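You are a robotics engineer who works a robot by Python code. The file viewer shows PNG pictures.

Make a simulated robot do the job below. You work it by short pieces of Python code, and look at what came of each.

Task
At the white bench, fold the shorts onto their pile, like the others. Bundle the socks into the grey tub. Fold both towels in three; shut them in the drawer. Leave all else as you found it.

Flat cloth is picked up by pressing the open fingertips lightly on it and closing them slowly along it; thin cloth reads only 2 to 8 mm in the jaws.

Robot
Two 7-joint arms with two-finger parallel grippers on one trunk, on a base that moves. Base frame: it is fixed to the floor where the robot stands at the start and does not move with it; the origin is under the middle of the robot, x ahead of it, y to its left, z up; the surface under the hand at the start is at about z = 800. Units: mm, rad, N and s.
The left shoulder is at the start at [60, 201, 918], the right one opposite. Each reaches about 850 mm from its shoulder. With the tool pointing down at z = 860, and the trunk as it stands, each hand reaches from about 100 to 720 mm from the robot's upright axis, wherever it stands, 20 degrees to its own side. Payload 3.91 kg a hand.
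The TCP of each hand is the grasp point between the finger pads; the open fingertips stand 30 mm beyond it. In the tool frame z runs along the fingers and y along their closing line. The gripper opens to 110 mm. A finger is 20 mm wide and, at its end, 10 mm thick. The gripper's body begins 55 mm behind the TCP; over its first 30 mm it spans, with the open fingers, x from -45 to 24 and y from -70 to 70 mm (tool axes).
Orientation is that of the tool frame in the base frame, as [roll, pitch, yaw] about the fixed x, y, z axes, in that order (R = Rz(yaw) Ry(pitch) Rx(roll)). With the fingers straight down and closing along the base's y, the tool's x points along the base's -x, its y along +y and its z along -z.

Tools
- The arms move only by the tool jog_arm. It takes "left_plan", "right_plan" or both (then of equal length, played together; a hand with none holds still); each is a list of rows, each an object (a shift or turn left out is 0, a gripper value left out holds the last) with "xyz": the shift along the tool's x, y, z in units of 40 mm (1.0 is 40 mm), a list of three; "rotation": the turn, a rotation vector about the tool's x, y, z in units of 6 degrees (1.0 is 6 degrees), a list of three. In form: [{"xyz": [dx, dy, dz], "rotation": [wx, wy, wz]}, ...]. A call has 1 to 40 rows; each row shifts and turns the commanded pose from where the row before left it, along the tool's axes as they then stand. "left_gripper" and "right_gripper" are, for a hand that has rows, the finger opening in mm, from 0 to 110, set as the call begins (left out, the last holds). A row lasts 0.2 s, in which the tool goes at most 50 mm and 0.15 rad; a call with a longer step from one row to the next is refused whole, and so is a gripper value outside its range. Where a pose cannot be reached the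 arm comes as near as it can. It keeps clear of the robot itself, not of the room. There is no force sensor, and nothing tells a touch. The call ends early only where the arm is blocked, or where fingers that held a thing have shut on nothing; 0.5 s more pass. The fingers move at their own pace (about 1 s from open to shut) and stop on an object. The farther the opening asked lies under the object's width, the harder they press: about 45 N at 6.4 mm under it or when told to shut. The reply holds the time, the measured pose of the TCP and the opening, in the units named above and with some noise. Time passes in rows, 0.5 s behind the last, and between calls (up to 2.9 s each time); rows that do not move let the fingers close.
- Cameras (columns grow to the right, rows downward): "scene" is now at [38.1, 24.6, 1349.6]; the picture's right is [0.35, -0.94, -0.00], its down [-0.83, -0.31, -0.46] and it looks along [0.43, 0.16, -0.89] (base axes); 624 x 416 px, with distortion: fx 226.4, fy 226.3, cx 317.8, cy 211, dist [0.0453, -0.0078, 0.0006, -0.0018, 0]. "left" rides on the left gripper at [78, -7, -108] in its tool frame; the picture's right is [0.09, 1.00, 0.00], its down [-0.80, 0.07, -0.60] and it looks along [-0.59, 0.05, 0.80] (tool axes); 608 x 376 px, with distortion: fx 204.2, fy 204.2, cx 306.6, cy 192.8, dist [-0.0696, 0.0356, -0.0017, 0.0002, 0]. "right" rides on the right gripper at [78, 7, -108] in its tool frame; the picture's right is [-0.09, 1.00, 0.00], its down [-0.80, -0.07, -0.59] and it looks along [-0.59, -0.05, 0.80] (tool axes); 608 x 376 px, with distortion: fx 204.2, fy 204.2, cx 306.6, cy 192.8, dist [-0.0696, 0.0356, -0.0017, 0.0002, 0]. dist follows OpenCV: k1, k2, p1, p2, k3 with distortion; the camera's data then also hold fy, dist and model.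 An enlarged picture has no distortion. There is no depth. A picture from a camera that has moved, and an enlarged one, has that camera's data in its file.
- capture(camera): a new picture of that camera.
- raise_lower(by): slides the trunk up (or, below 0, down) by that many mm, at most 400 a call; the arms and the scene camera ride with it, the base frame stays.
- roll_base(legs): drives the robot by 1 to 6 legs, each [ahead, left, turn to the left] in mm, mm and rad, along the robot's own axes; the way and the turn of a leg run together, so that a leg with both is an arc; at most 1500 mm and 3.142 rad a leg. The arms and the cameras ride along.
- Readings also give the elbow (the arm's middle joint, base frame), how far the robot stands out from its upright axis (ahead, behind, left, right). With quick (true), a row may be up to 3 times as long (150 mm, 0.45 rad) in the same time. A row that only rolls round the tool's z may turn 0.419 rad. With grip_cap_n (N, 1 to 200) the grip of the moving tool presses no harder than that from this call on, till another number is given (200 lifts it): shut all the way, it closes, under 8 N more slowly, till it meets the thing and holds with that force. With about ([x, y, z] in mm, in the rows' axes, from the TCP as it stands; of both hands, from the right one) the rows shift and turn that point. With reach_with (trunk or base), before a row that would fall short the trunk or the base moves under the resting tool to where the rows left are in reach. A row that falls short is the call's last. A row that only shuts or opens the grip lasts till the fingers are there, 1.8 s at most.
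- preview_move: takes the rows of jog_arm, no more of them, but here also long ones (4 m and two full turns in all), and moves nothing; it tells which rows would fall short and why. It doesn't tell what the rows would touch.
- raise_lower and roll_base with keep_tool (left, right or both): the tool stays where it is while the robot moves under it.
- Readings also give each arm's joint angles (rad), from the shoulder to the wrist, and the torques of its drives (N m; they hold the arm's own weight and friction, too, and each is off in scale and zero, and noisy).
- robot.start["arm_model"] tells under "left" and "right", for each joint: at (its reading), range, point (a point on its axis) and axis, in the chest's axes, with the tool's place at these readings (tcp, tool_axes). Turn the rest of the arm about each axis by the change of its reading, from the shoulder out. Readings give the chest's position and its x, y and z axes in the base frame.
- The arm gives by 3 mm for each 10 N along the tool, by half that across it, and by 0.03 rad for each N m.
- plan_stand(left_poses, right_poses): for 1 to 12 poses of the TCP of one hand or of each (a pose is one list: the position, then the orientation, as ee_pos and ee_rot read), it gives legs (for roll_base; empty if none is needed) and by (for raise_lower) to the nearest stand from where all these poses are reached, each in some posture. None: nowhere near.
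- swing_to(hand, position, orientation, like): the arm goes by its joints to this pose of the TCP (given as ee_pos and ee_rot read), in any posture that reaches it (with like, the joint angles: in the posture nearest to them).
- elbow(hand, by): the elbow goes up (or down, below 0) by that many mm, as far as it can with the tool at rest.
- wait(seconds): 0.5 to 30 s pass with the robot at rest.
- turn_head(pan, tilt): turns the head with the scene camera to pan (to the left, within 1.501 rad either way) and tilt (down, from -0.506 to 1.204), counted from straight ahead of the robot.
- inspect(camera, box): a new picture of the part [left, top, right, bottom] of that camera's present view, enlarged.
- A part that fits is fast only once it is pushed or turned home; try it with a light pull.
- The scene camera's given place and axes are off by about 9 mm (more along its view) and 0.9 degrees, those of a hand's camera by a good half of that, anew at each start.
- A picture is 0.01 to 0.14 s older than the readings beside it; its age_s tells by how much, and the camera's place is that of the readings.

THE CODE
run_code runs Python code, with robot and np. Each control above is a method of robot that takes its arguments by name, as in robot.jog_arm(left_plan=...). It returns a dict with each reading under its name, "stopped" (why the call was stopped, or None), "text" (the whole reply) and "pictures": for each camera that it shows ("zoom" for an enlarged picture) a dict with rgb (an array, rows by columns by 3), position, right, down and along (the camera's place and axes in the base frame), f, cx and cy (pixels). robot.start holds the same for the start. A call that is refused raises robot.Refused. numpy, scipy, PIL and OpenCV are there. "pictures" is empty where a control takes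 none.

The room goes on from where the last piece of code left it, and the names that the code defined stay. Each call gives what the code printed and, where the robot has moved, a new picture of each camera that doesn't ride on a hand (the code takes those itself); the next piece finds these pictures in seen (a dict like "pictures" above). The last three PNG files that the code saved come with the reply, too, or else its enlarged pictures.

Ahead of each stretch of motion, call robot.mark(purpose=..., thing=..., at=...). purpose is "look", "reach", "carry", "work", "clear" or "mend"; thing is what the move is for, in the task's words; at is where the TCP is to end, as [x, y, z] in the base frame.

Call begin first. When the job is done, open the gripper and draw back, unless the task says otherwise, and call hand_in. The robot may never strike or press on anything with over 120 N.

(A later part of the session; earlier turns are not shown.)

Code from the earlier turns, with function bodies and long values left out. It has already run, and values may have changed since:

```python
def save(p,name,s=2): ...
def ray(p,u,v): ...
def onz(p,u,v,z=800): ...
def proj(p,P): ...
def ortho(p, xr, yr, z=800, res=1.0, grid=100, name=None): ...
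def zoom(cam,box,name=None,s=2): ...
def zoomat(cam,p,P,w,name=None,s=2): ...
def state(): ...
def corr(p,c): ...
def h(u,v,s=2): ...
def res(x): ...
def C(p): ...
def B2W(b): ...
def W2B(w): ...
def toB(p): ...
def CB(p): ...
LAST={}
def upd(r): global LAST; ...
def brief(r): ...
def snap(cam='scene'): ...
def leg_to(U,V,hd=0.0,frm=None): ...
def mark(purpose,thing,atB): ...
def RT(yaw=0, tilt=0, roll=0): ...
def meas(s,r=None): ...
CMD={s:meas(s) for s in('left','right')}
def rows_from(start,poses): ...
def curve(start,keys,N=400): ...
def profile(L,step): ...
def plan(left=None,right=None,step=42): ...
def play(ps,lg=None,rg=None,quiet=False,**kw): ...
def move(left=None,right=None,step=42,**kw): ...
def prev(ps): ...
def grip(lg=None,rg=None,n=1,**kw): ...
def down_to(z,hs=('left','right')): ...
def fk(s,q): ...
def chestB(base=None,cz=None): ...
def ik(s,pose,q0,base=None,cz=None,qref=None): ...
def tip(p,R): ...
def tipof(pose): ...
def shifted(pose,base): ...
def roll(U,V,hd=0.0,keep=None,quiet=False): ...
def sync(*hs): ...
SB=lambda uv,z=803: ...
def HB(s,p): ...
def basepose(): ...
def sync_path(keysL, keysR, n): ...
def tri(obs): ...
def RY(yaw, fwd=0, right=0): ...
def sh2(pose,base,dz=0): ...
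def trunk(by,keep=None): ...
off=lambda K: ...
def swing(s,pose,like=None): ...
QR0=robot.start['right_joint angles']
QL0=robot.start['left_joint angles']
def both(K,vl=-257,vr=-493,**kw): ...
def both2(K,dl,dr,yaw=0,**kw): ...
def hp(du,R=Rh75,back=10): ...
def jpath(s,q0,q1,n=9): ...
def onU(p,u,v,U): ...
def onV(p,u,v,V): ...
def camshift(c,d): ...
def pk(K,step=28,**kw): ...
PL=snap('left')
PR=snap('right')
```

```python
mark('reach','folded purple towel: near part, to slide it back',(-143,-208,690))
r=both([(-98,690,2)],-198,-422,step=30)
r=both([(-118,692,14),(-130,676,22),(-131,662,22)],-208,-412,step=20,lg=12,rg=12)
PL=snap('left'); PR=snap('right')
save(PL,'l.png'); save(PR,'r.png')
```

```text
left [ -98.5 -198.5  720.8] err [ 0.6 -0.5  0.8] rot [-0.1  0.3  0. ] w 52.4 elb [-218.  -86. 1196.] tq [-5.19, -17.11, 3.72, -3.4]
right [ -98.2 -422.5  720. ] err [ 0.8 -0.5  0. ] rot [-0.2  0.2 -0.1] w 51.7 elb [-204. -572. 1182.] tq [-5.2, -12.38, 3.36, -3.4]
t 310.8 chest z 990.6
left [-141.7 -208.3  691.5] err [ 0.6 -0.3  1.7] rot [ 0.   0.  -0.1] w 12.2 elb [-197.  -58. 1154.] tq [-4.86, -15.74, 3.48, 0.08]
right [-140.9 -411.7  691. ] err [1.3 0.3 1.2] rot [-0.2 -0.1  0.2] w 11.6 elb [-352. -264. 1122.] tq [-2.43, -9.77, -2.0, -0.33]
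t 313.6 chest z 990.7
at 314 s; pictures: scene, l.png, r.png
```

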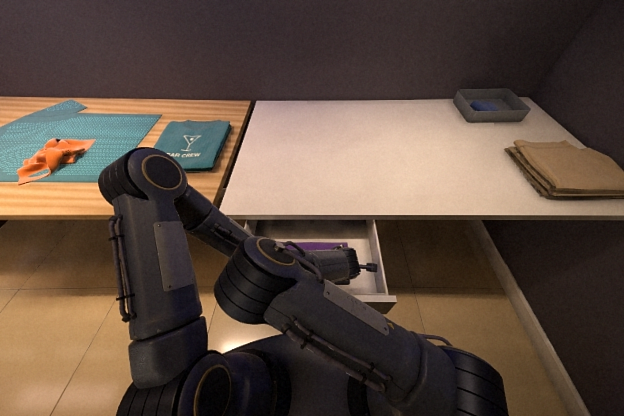

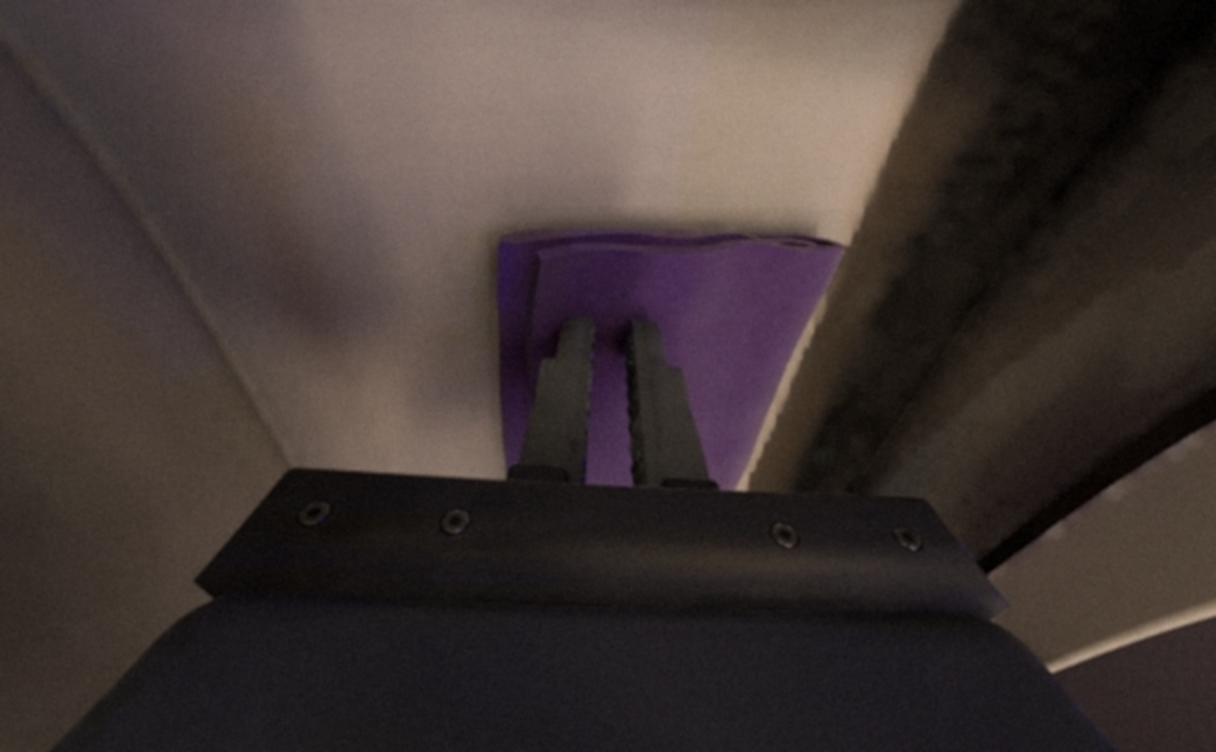

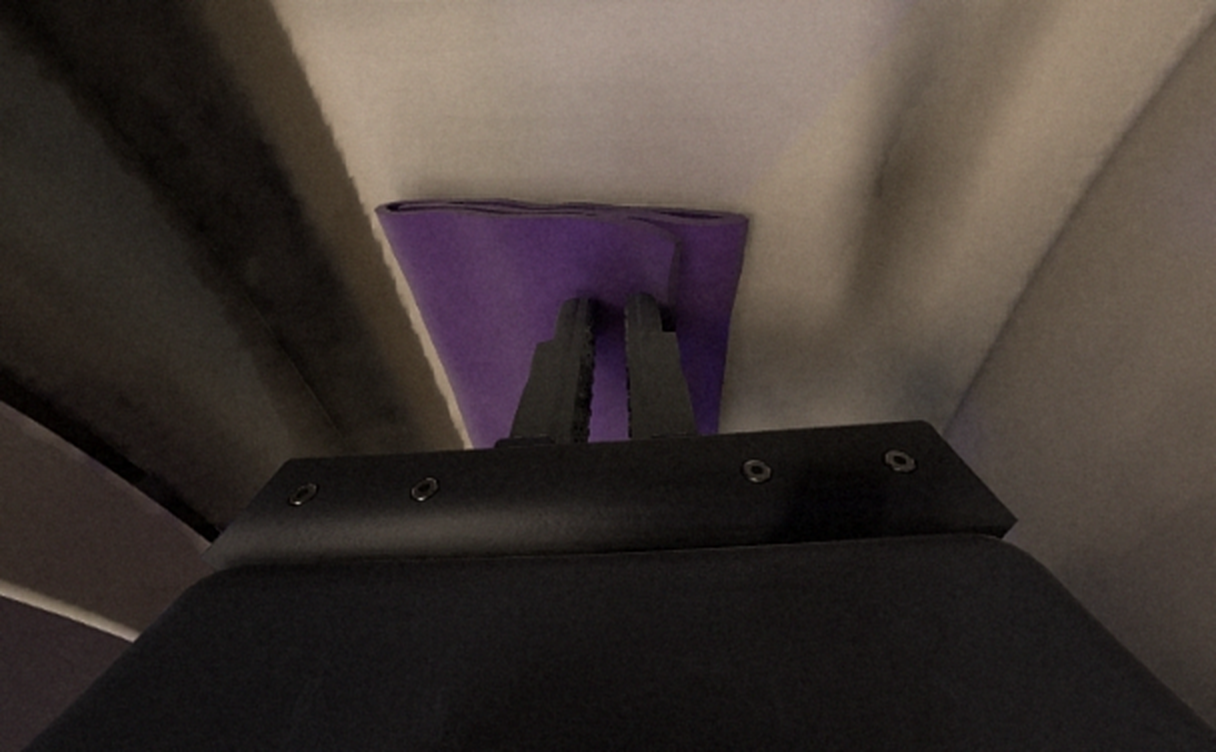

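```python
mark('carry','folded purple towel to the back of the drawer',(-60,-208,690))
KK=[(-128,661,22),(-49,661,23)]
ps=plan(left=[tip((u,-208,z),RY(-90,l)) for u,z,l in KK],right=[tip((u,-412,z),RY(90,l)) for u,z,l in KK],step=16)
print(np.round(CMD['left'][1],3)); print(np.round(RY(-90,22),3))
prev(ps)
print(np.round(LAST['left_joints'],2) if 'left_joints' in LAST else list(LAST.keys()))
```

```text
[[-0.     0.927  0.375]
 [ 1.     0.     0.   ]
 [-0.     0.375 -0.927]]
[[-0.     0.927  0.375]
 [ 1.     0.     0.   ]
 [-0.     0.375 -0.927]]
every row is in reach
['stopped', 'text', 'time', 'left_ee_pos', 'left_ee_rot', 'left_width', 'left_joint angles', 'left_joint torques', 'left_elbow', 'right_ee_pos', 'right_ee_rot', 'right_width', 'right_joint angles', 'right_joint torques', 'right_elbow', "left joints allow a turn about the tool's z of", "right joints allow a turn about the tool's z of", 'trunk travel left (down, up)', 'robot x, y, heading', 'stands out', 'chest position', 'chest axes', 'head pan, tilt', 'pictures']
at 314 s; pictures: scene
```

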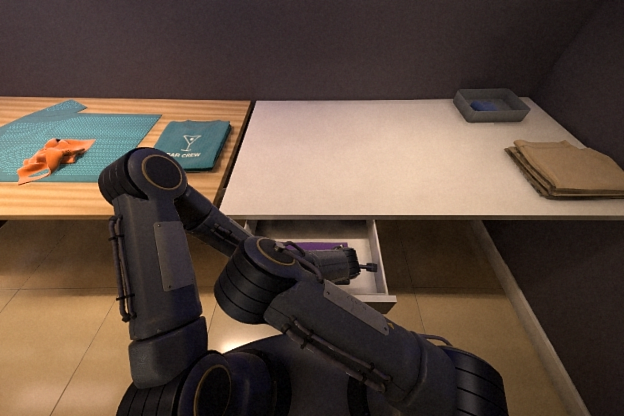

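```python
r=play(ps)
PL=snap('left'); PR=snap('right')
save(PL,'l.png'); save(PR,'r.png')
print(np.round(LAST['left_joint angles'],2),np.round(LAST['right_joint angles'],2)); print(np.round(QL0,2),np.round(QR0,2))
```

```text
left [ -60.4 -207.8  690.5] err [0.3 0.2 1.9] rot [-0.2  0.4 -0.1] w 12.2 elb [-195.  -83. 1161.] tq [-5.18, -16.24, 2.61, -2.45]
right [ -60.2 -411.8  690.3] err [0.5 0.2 1.7] rot [-0.1  0.2  0.1] w 11.9 elb [-289. -309. 1135.] tq [-3.07, -10.85, -2.18, -2.31]
t 315.5 chest z 990.1
[-0.    1.    0.07  1.96 -2.09  0.45  0.44] [-0.96  1.41 -0.87  1.89 -1.21 -0.36  0.35]
[-0.03  0.5  -0.06  1.52 -0.35  1.14  0.13] [-0.16  0.58  0.1   1.56 -0.44  1.13  0.47]
at 316 s; pictures: scene, l.png, r.png
```

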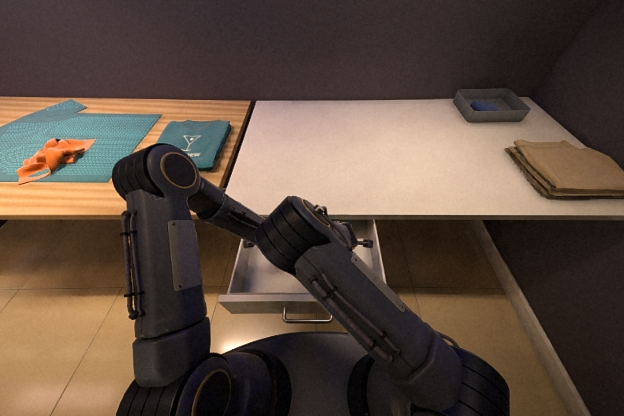

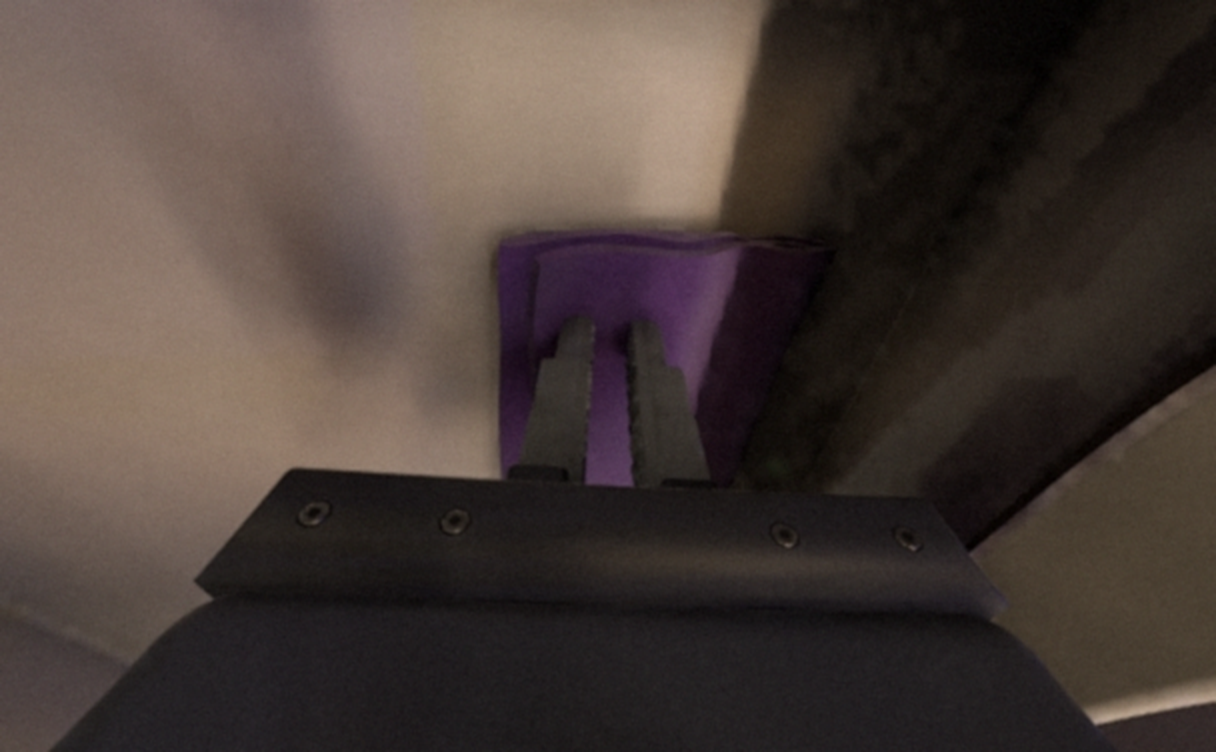

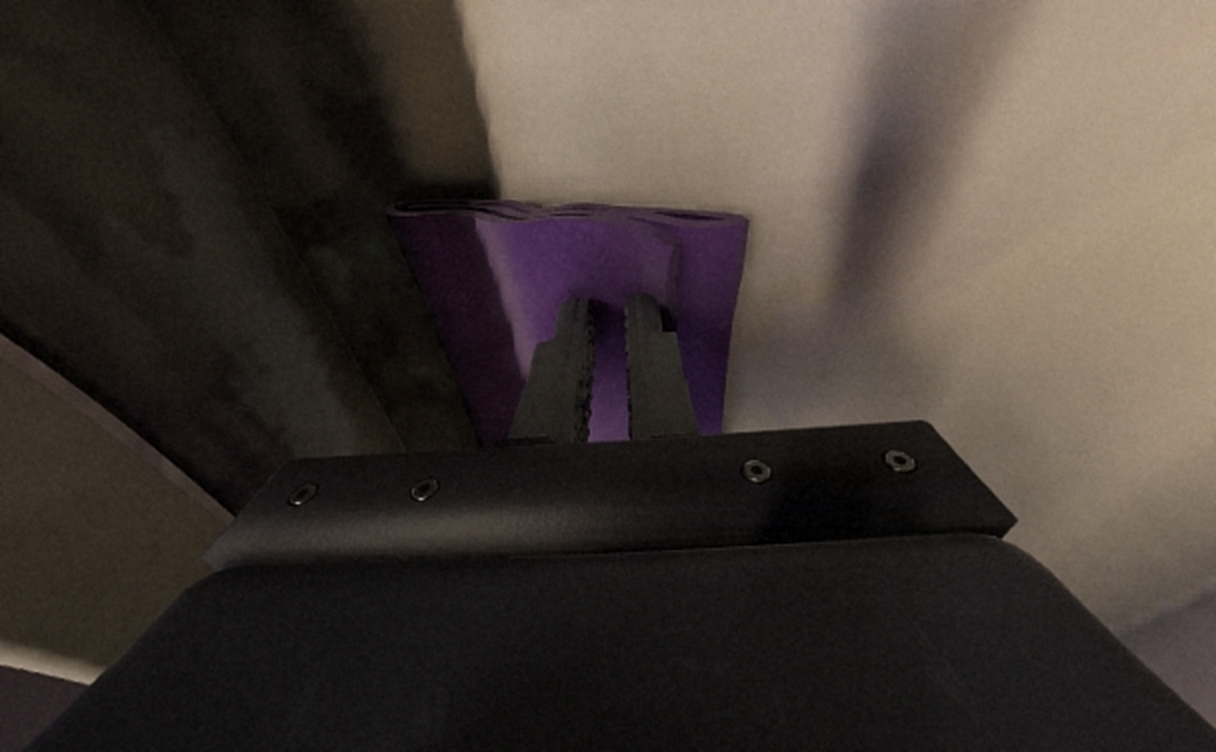

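```python
from PIL import Image
def bright(z,name,g=0.55,s=2):
    a=(255*(np.asarray(z['rgb'])/255.)**g).astype(np.uint8)
    Image.fromarray(a).resize((a.shape[1]*s,a.shape[0]*s),Image.BICUBIC).save(name)
z1=zoom('left',[235,90,435,213],'l.png'); z2=zoom('right',[185,75,385,198],'r.png')
print(type(z1), z1.keys() if hasattr(z1,'keys') else None)
bright(z1,'l.png'); bright(z2,'r.png')
```

```text
<class 'dict'> dict_keys(['position', 'right', 'down', 'along', 'f', 'cx', 'cy', 'age_s', 'rgb'])
at 316 s; pictures: l.png, r.png
```

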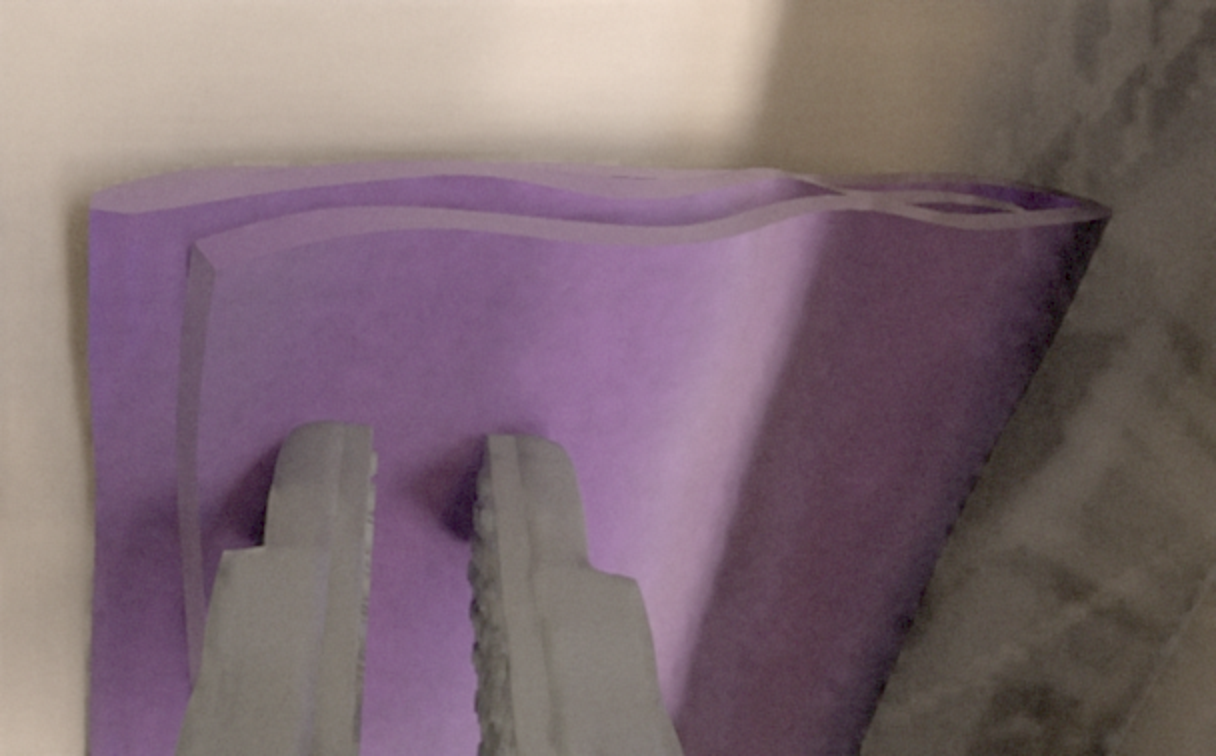

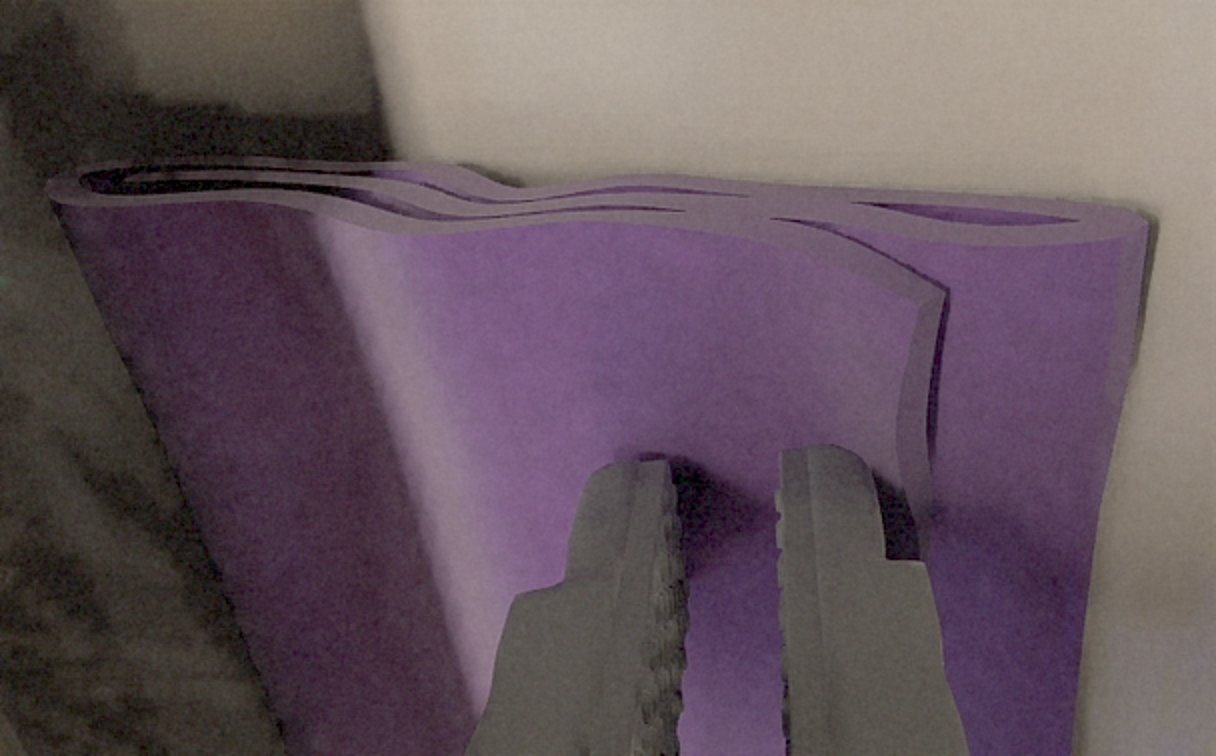

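```python
mark('clear','folded purple towel in the drawer',(-110,-190,930))
KK=[(-55,661.5,23),(-62,685,22),(-95,760,14),(-110,840,5),(-110,900,0)]
VL=[-208,-208,-204,-196,-185]; VR=[-412,-412,-425,-460,-505]
ps=plan(left=[tip((u,v,z),RY(-90,l)) for (u,z,l),v in zip(KK,VL)],right=[tip((u,v,z),RY(90,l)) for (u,z,l),v in zip(KK,VR)],step=36)
prev(ps)
r=play(ps)
print(LAST['stands out'])
print(np.round(LAST['left_joint angles'],2),np.round(LAST['right_joint angles'],2))
P=snap('scene'); save(P,'s.png')
```

```text
every row is in reach
left [-109.2 -185.5  929.9] err [ 0.8 -0.5 -0.1] rot [-0.3  0.   0.1] w 12.2 elb [-341.  -26. 1275.] tq [-4.88, -13.7, 4.57, -6.23]
right [-108.3 -504.8  930.2] err [1.7 0.2 0.2] rot [-0.1  0.3 -0. ] w 11.9 elb [-365. -374. 1257.] tq [-3.06, -7.18, -2.82, -5.8]
t 318.5 chest z 990.8
[490.0, 290.0, 390.0, 290.0]
[ 0.1   0.43  0.42  1.82 -0.57  1.1  -0.96] [-1.14  0.97 -1.46  1.81 -2.46 -1.17  1.1 ]
at 319 s; pictures: scene, s.png
```

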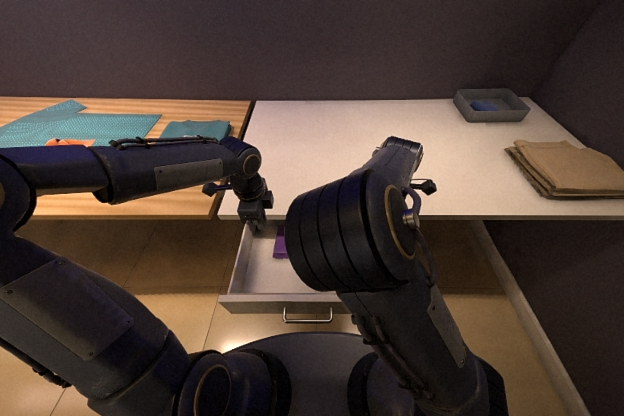

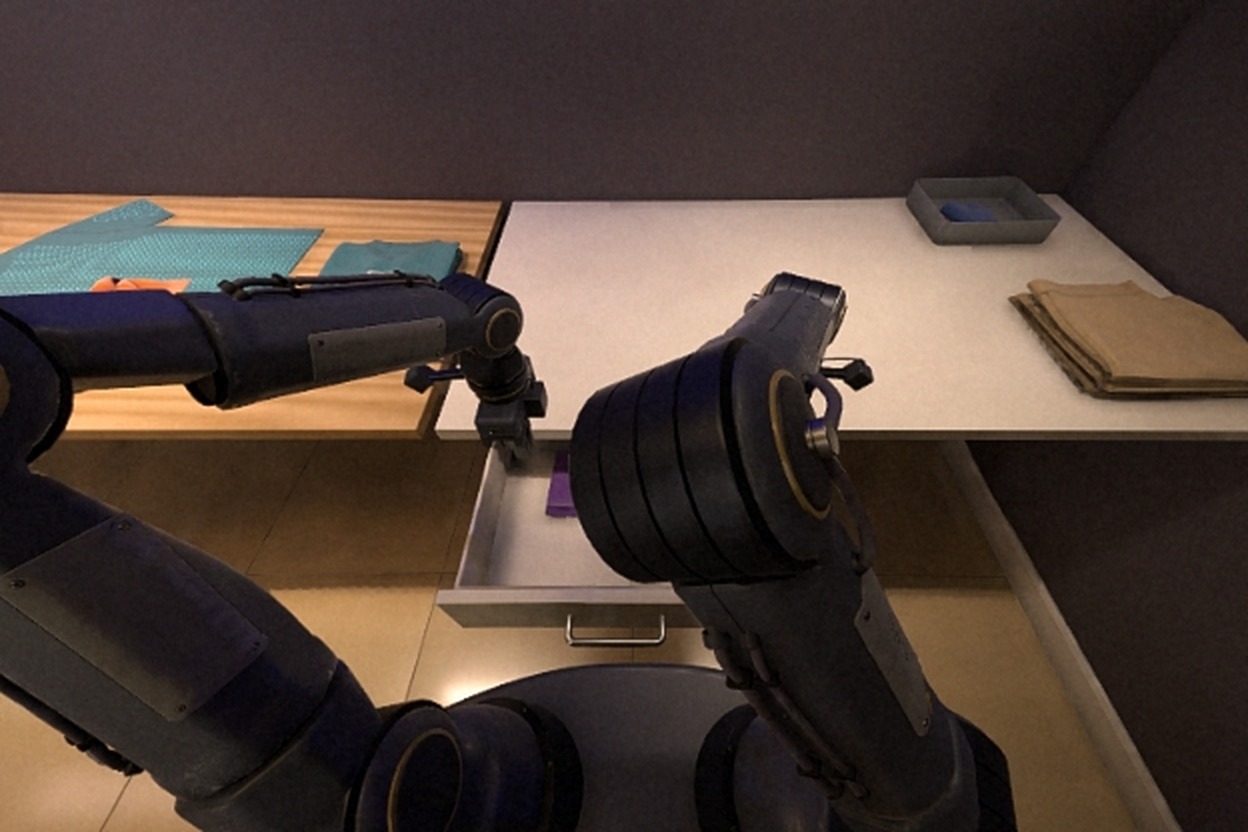

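```python
mark('reach','second (orange) towel on the wooden bench',(270,500,950))
poseR=(np.array([-30.,-585.,950.]),RT(45))
q=ik('right',poseR,np.array(QR0))
print(q)
```

```text
(array([ 0.1222922 ,  0.51983853,  0.23933302,  1.48528186, -0.49804438,
        1.22762549, -0.50594071]), np.float64(0.003167313773772631), array([[-478.43877738, -491.05311768,  839.9       ],
       [-478.66661503, -546.26018054,  991.09754727],
       [-428.79073229, -582.16705377, 1071.77135204],
       [-312.4546894 , -665.96889203, 1259.94464193],
       [-222.0852199 , -640.04721984, 1226.38281995],
       [ -30.06537408, -584.92937939, 1155.00136247],
       [ -29.99784303, -584.95622946, 1085.00025734],
       [ -30.00246219, -584.99962088,  949.99893107]]))
at 319 s; pictures: none, as the robot has not moved
```

```python
r=swing('right',poseR,like=[float(x) for x in q[0]])
P=snap('scene'); zoom('scene',[215,205,405,325],'d.png')
print(basepose())
r=robot.roll_base(legs=[[0,620,0],[265,415,0]]); upd(r); sync()
print(r['stopped'], basepose())
P=snap('scene'); save(P,'s.png')
```

```text
right [ -29.5 -585.3  950.6] None [0.108, 0.517, 0.225, 1.48, -0.49, 1.229, -0.511] [-315. -665. 1261.] 322.2
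[-5.40667683e+02 -3.45390522e+02  1.18483949e-03]
None [-2.77747137e+02  6.85624406e+02  3.18483949e-03]
at 328 s; pictures: scene, d.png, s.png
```

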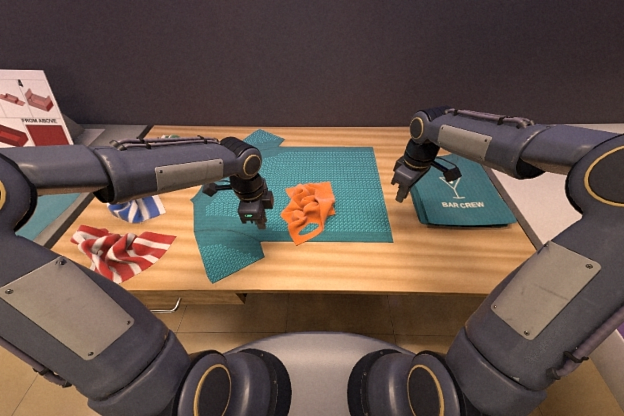

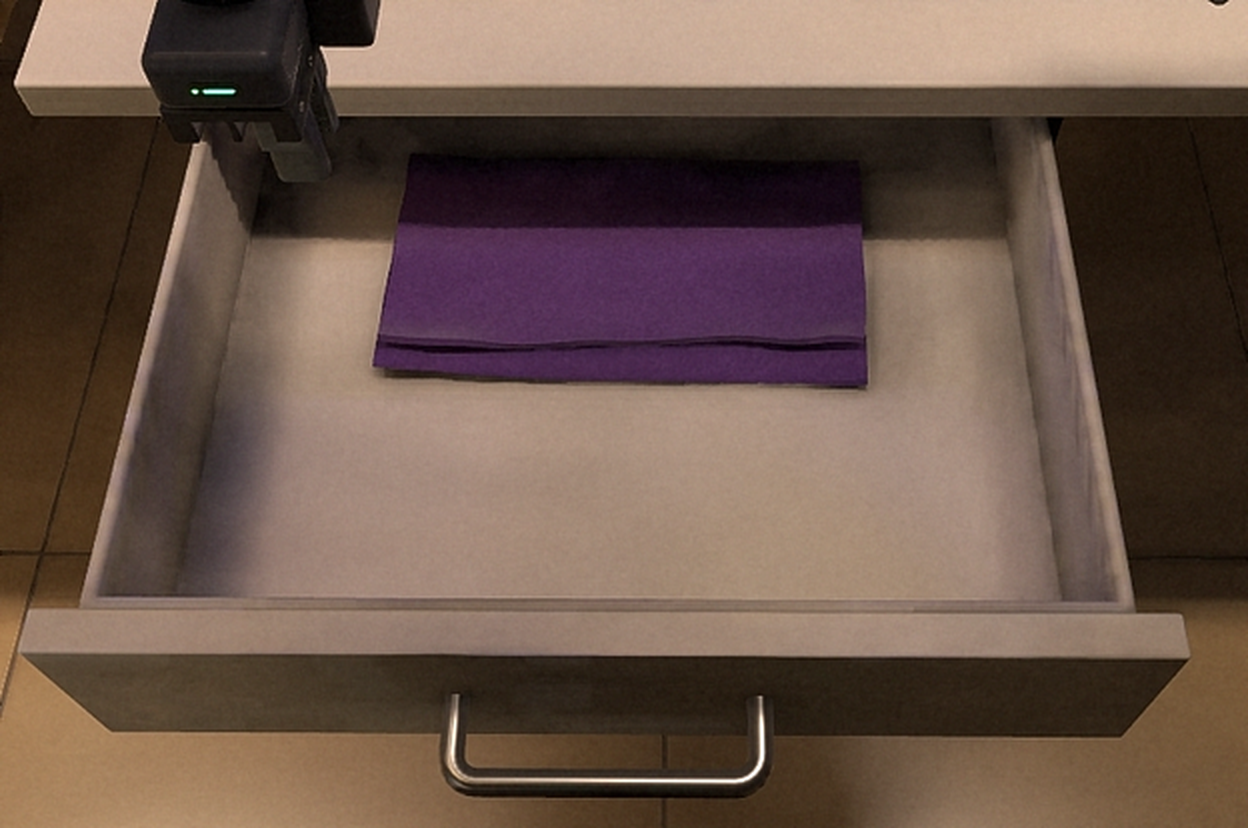

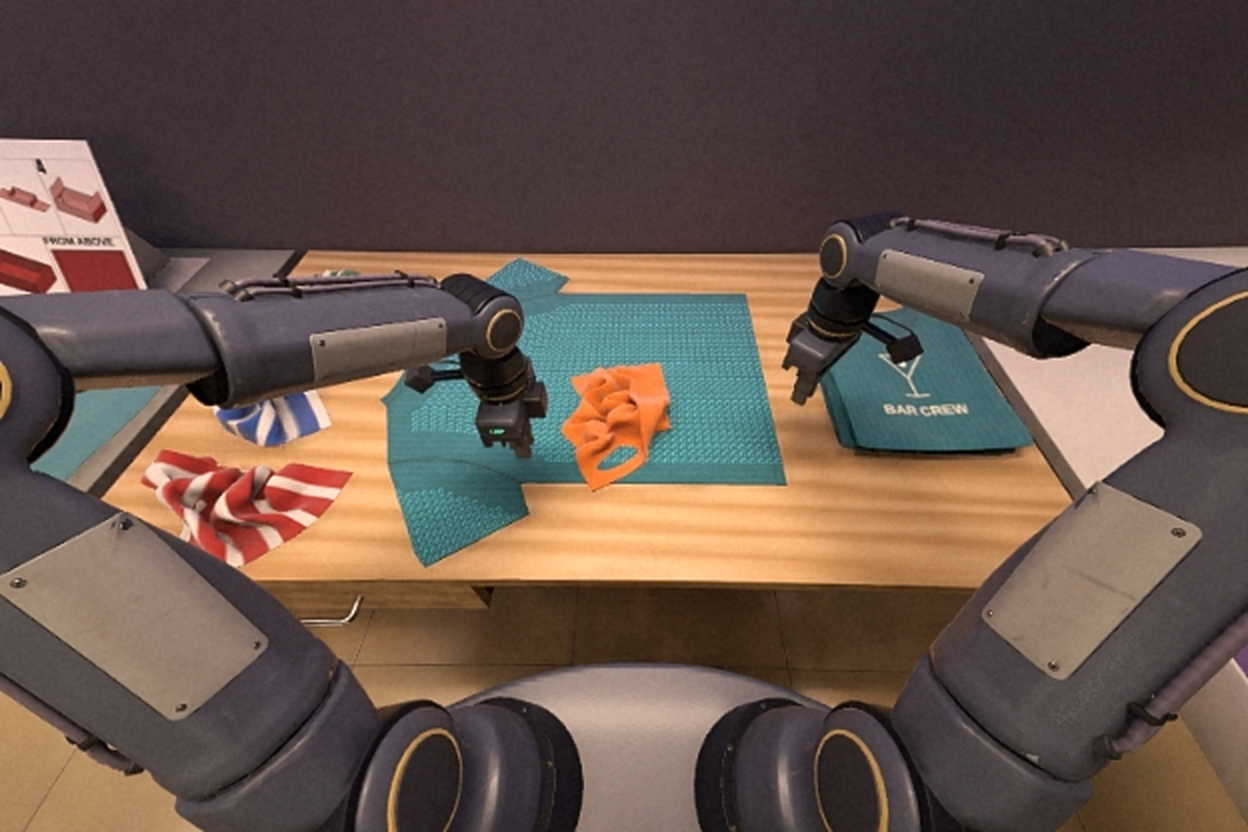

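```python
zs=zoom('scene',[245,168,375,255],'s.png')
PL=snap('left'); PR=snap('right'); save(PL,'l.png'); save(PR,'r.png')
```

```text
at 328 s; pictures: s.png, l.png, r.png
```

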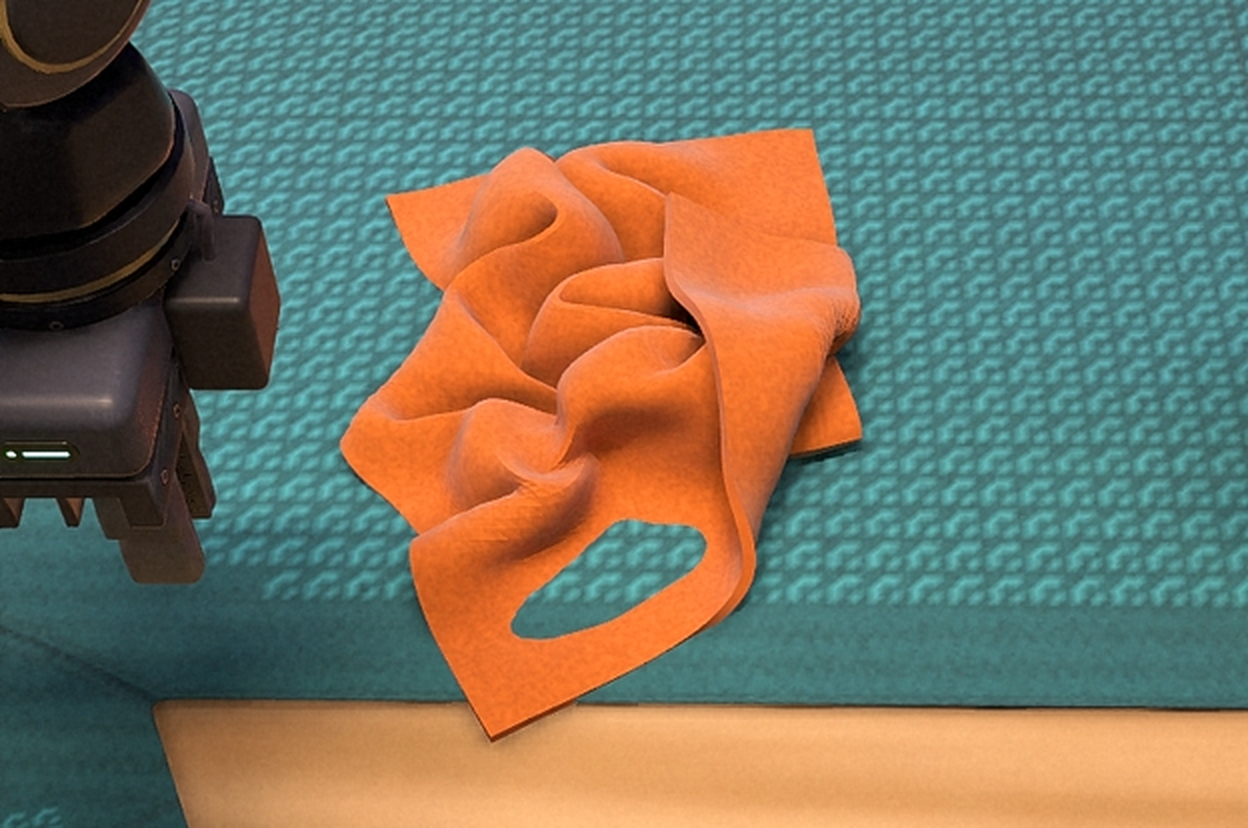

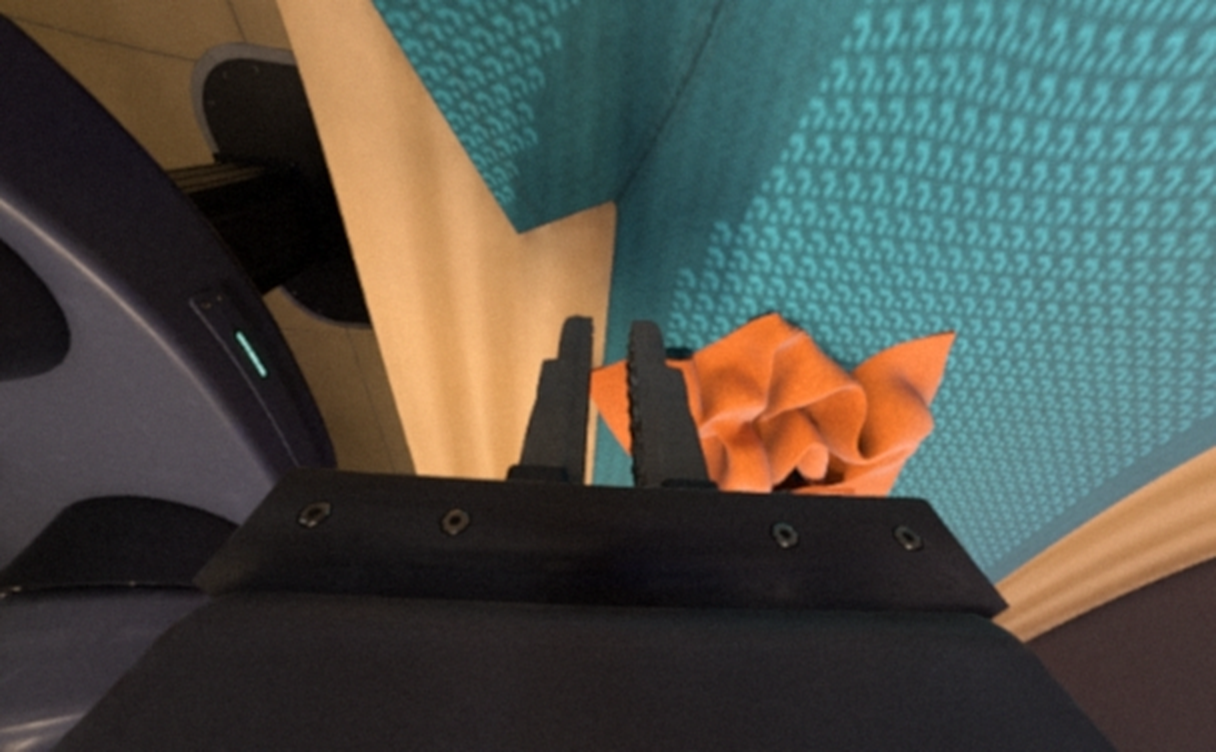

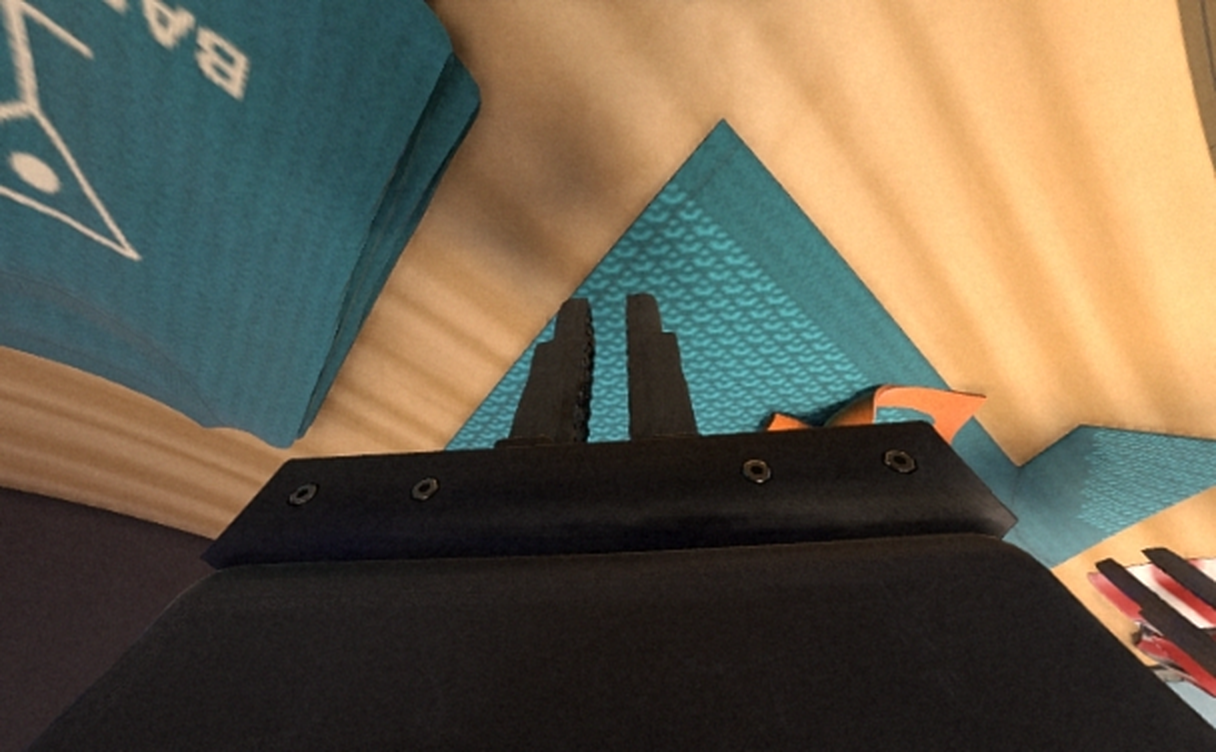

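```python
cz=CB(zs); cl=HB('left',PL); cr=HB('right',PR)
pts={'farL':(388,198),'farR':(812,130),'top':(668,193),'near':(492,738),'rightlow':(860,438),'leftridge':(343,447)}
for k,uv in pts.items(): print(k,onz(cz,*h(*uv),805).round(0))
print('tri farL',tri([(cz,h(388,198)),(cl,h(955,332))]))
print('tri near',tri([(cz,h(492,738)),(cl,h(590,372)),(cr,h(985,396))]))
print('tri rightlow',tri([(cz,h(860,438)),(cr,h(775,413))]))
print('tri ridge',tri([(cz,h(343,447)),(cl,h(775,313))]))
print('shirt armpit',tri([(cz,h(155,705)),(cl,h(615,203)),(cr,h(1018,466))]))
z1=zoom('scene',[292,175,352,222],'s1.png')
z2=zoom('left',[330,135,510,255],'l.png')
```

```text
farL [381. 819. 805.]
farR [420. 650. 805.]
top [384. 708. 805.]
near [139. 760. 805.]
rightlow [263. 636. 805.]
leftridge [258. 823. 805.]
tri farL (array([378.7, 818.6, 803.5]), [3.0, 3.0])
tri near (array([142.5, 762.3, 799.4]), [1.4, 1.8, 1.6])
tri rightlow (array([259.7, 636.5, 809.2]), [0.2, 0.2])
tri ridge (array([253.2, 822.1, 808.5]), [1.6, 1.6])
shirt armpit (array([153.1, 873.8, 800.9]), [0.1, 2.2, 2.2])
at 328 s; pictures: s1.png, l.png
```

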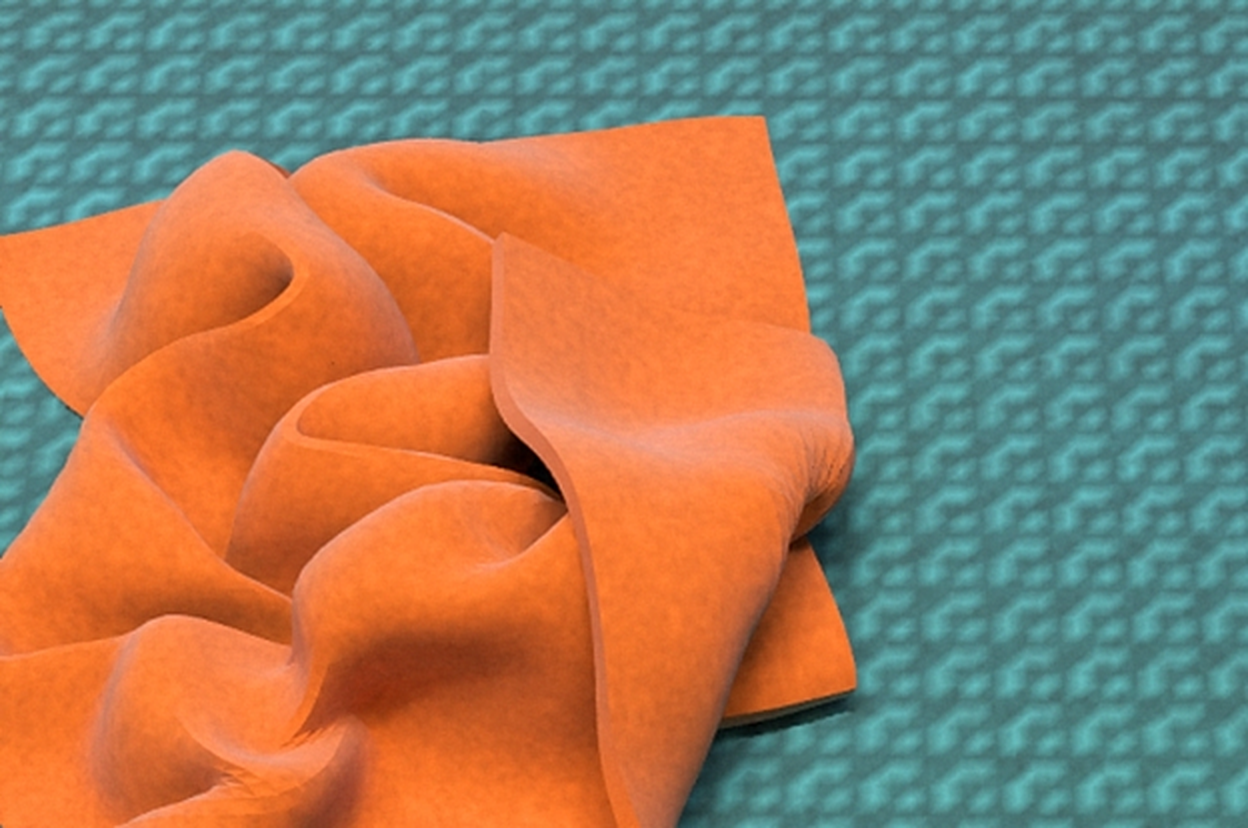

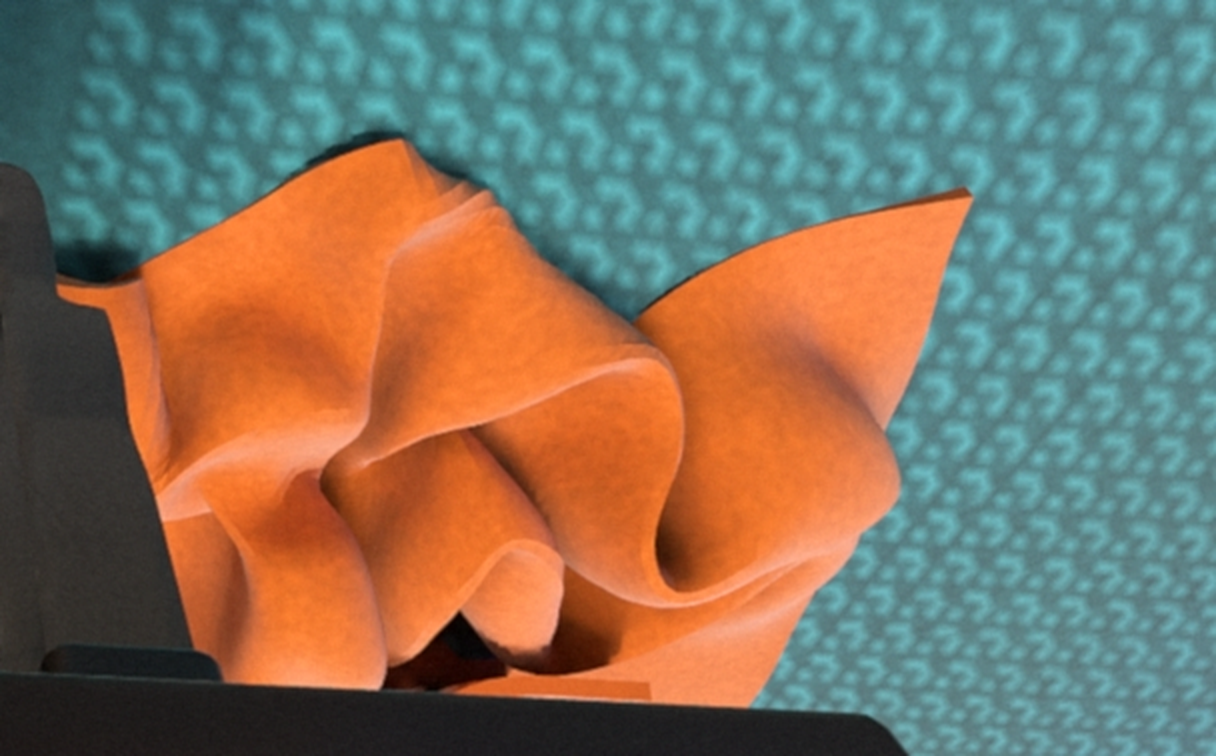

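```python
z1=zoom('scene',[62,212,182,292],'s1.png')
z2=zoom('scene',[275,198,345,250],'s2.png')
z3=zoom('right',[370,170,510,257],'r.png')
```

```text
at 328 s; pictures: s1.png, s2.png, r.png
```

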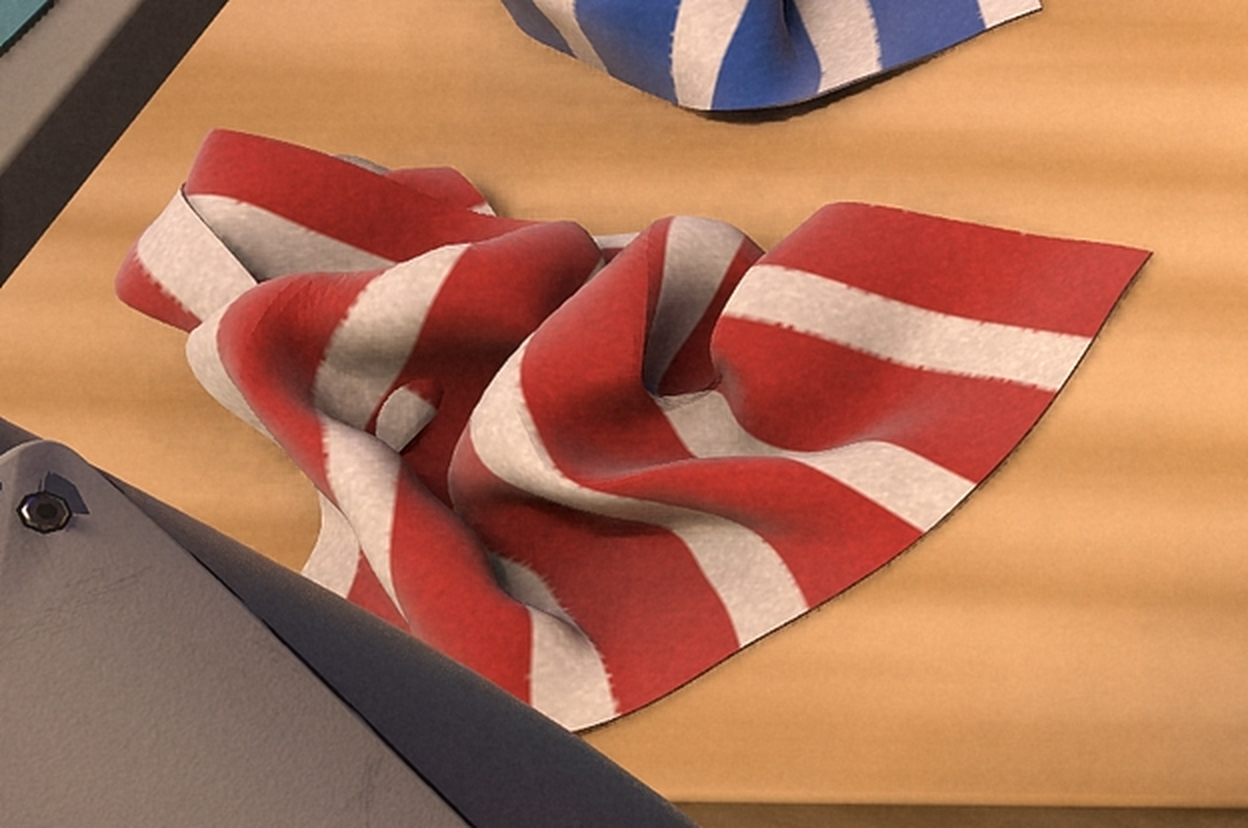

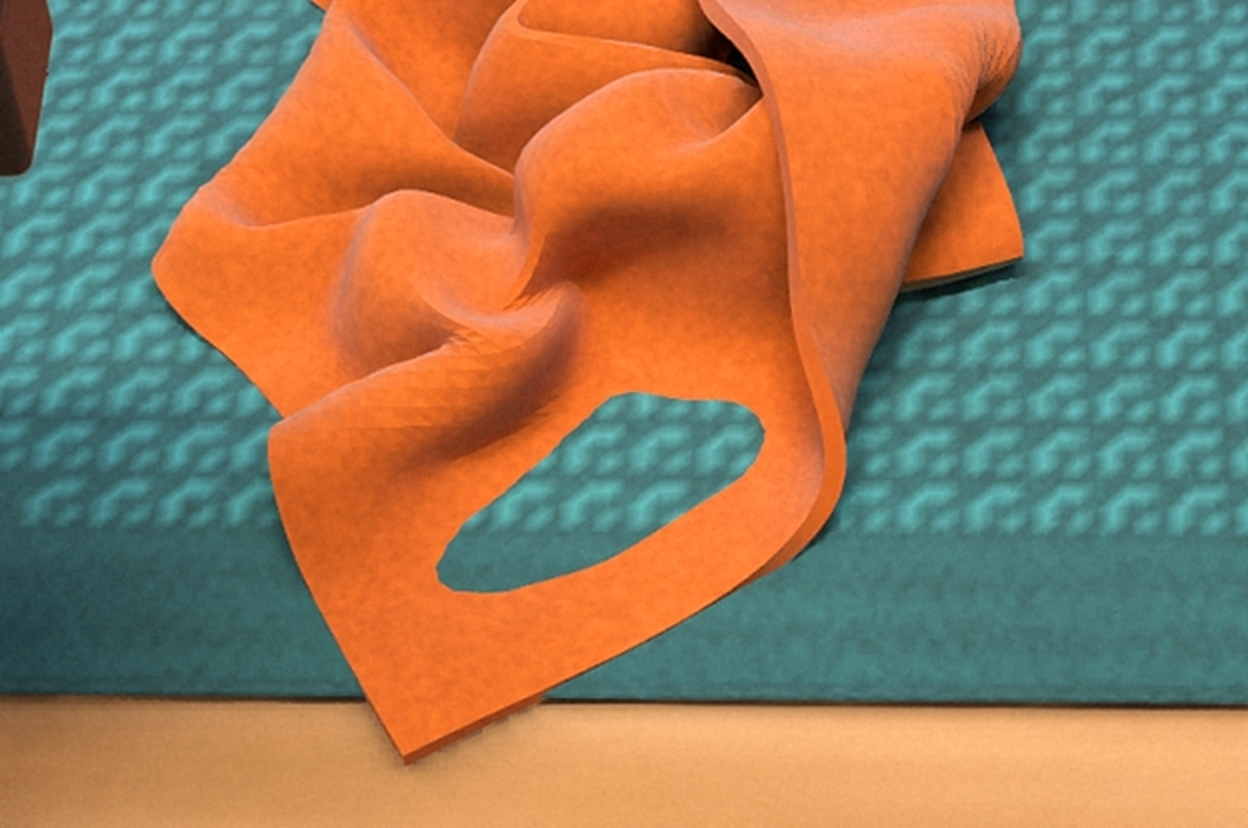

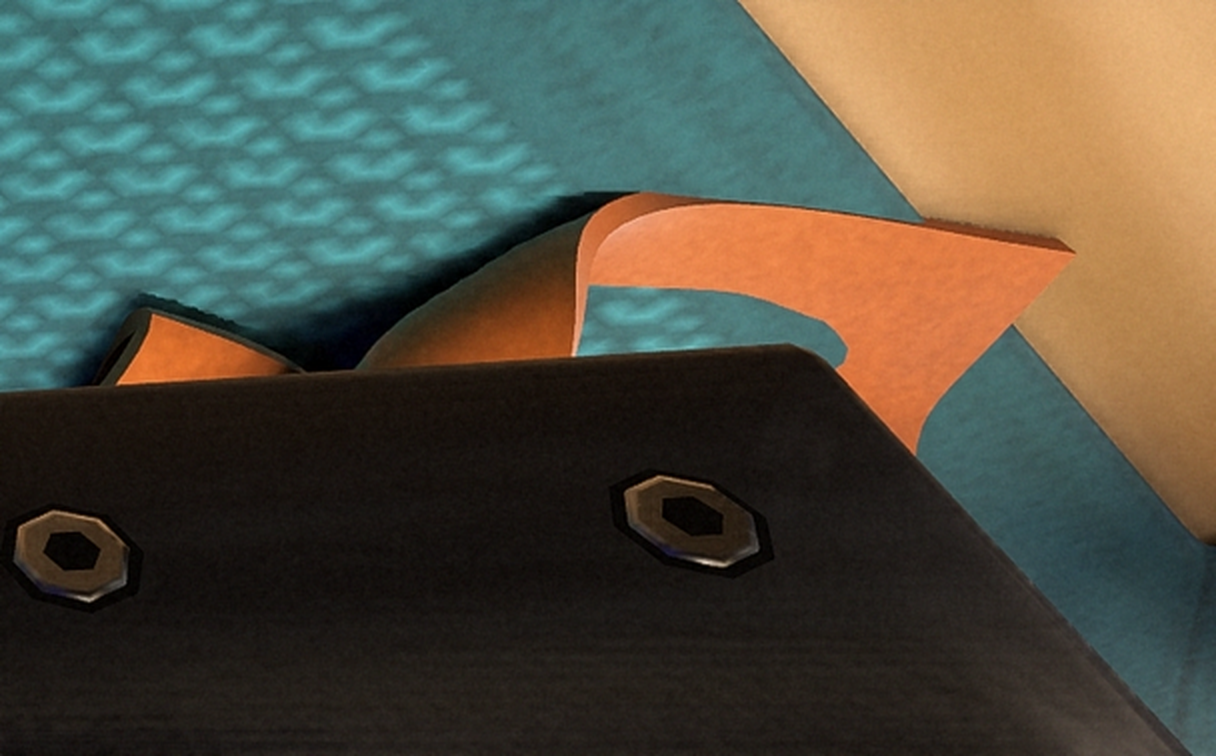

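```python
ortho(cz,(120,480),(560,900),z=804,res=0.35,grid=20,name='o.png')
for k,uv in {'fl':(388,198),'fl_e1':(478,179),'fl_e2':(420,268),'fl_e2b':(443,290),'fr':(812,130),'fr_e1':(700,138),'fr_e2':(835,243)}.items(): print(k,onz(cz,*h(*uv),804).round(0))
```

```text
fl [382. 819. 804.]
fl_e1 [393. 784. 804.]
fl_e2 [345. 803. 804.]
fl_e2b [334. 793. 804.]
fr [421. 650. 804.]
fr_e1 [416. 696. 804.]
fr_e2 [359. 643. 804.]
at 328 s; pictures: o.png
```

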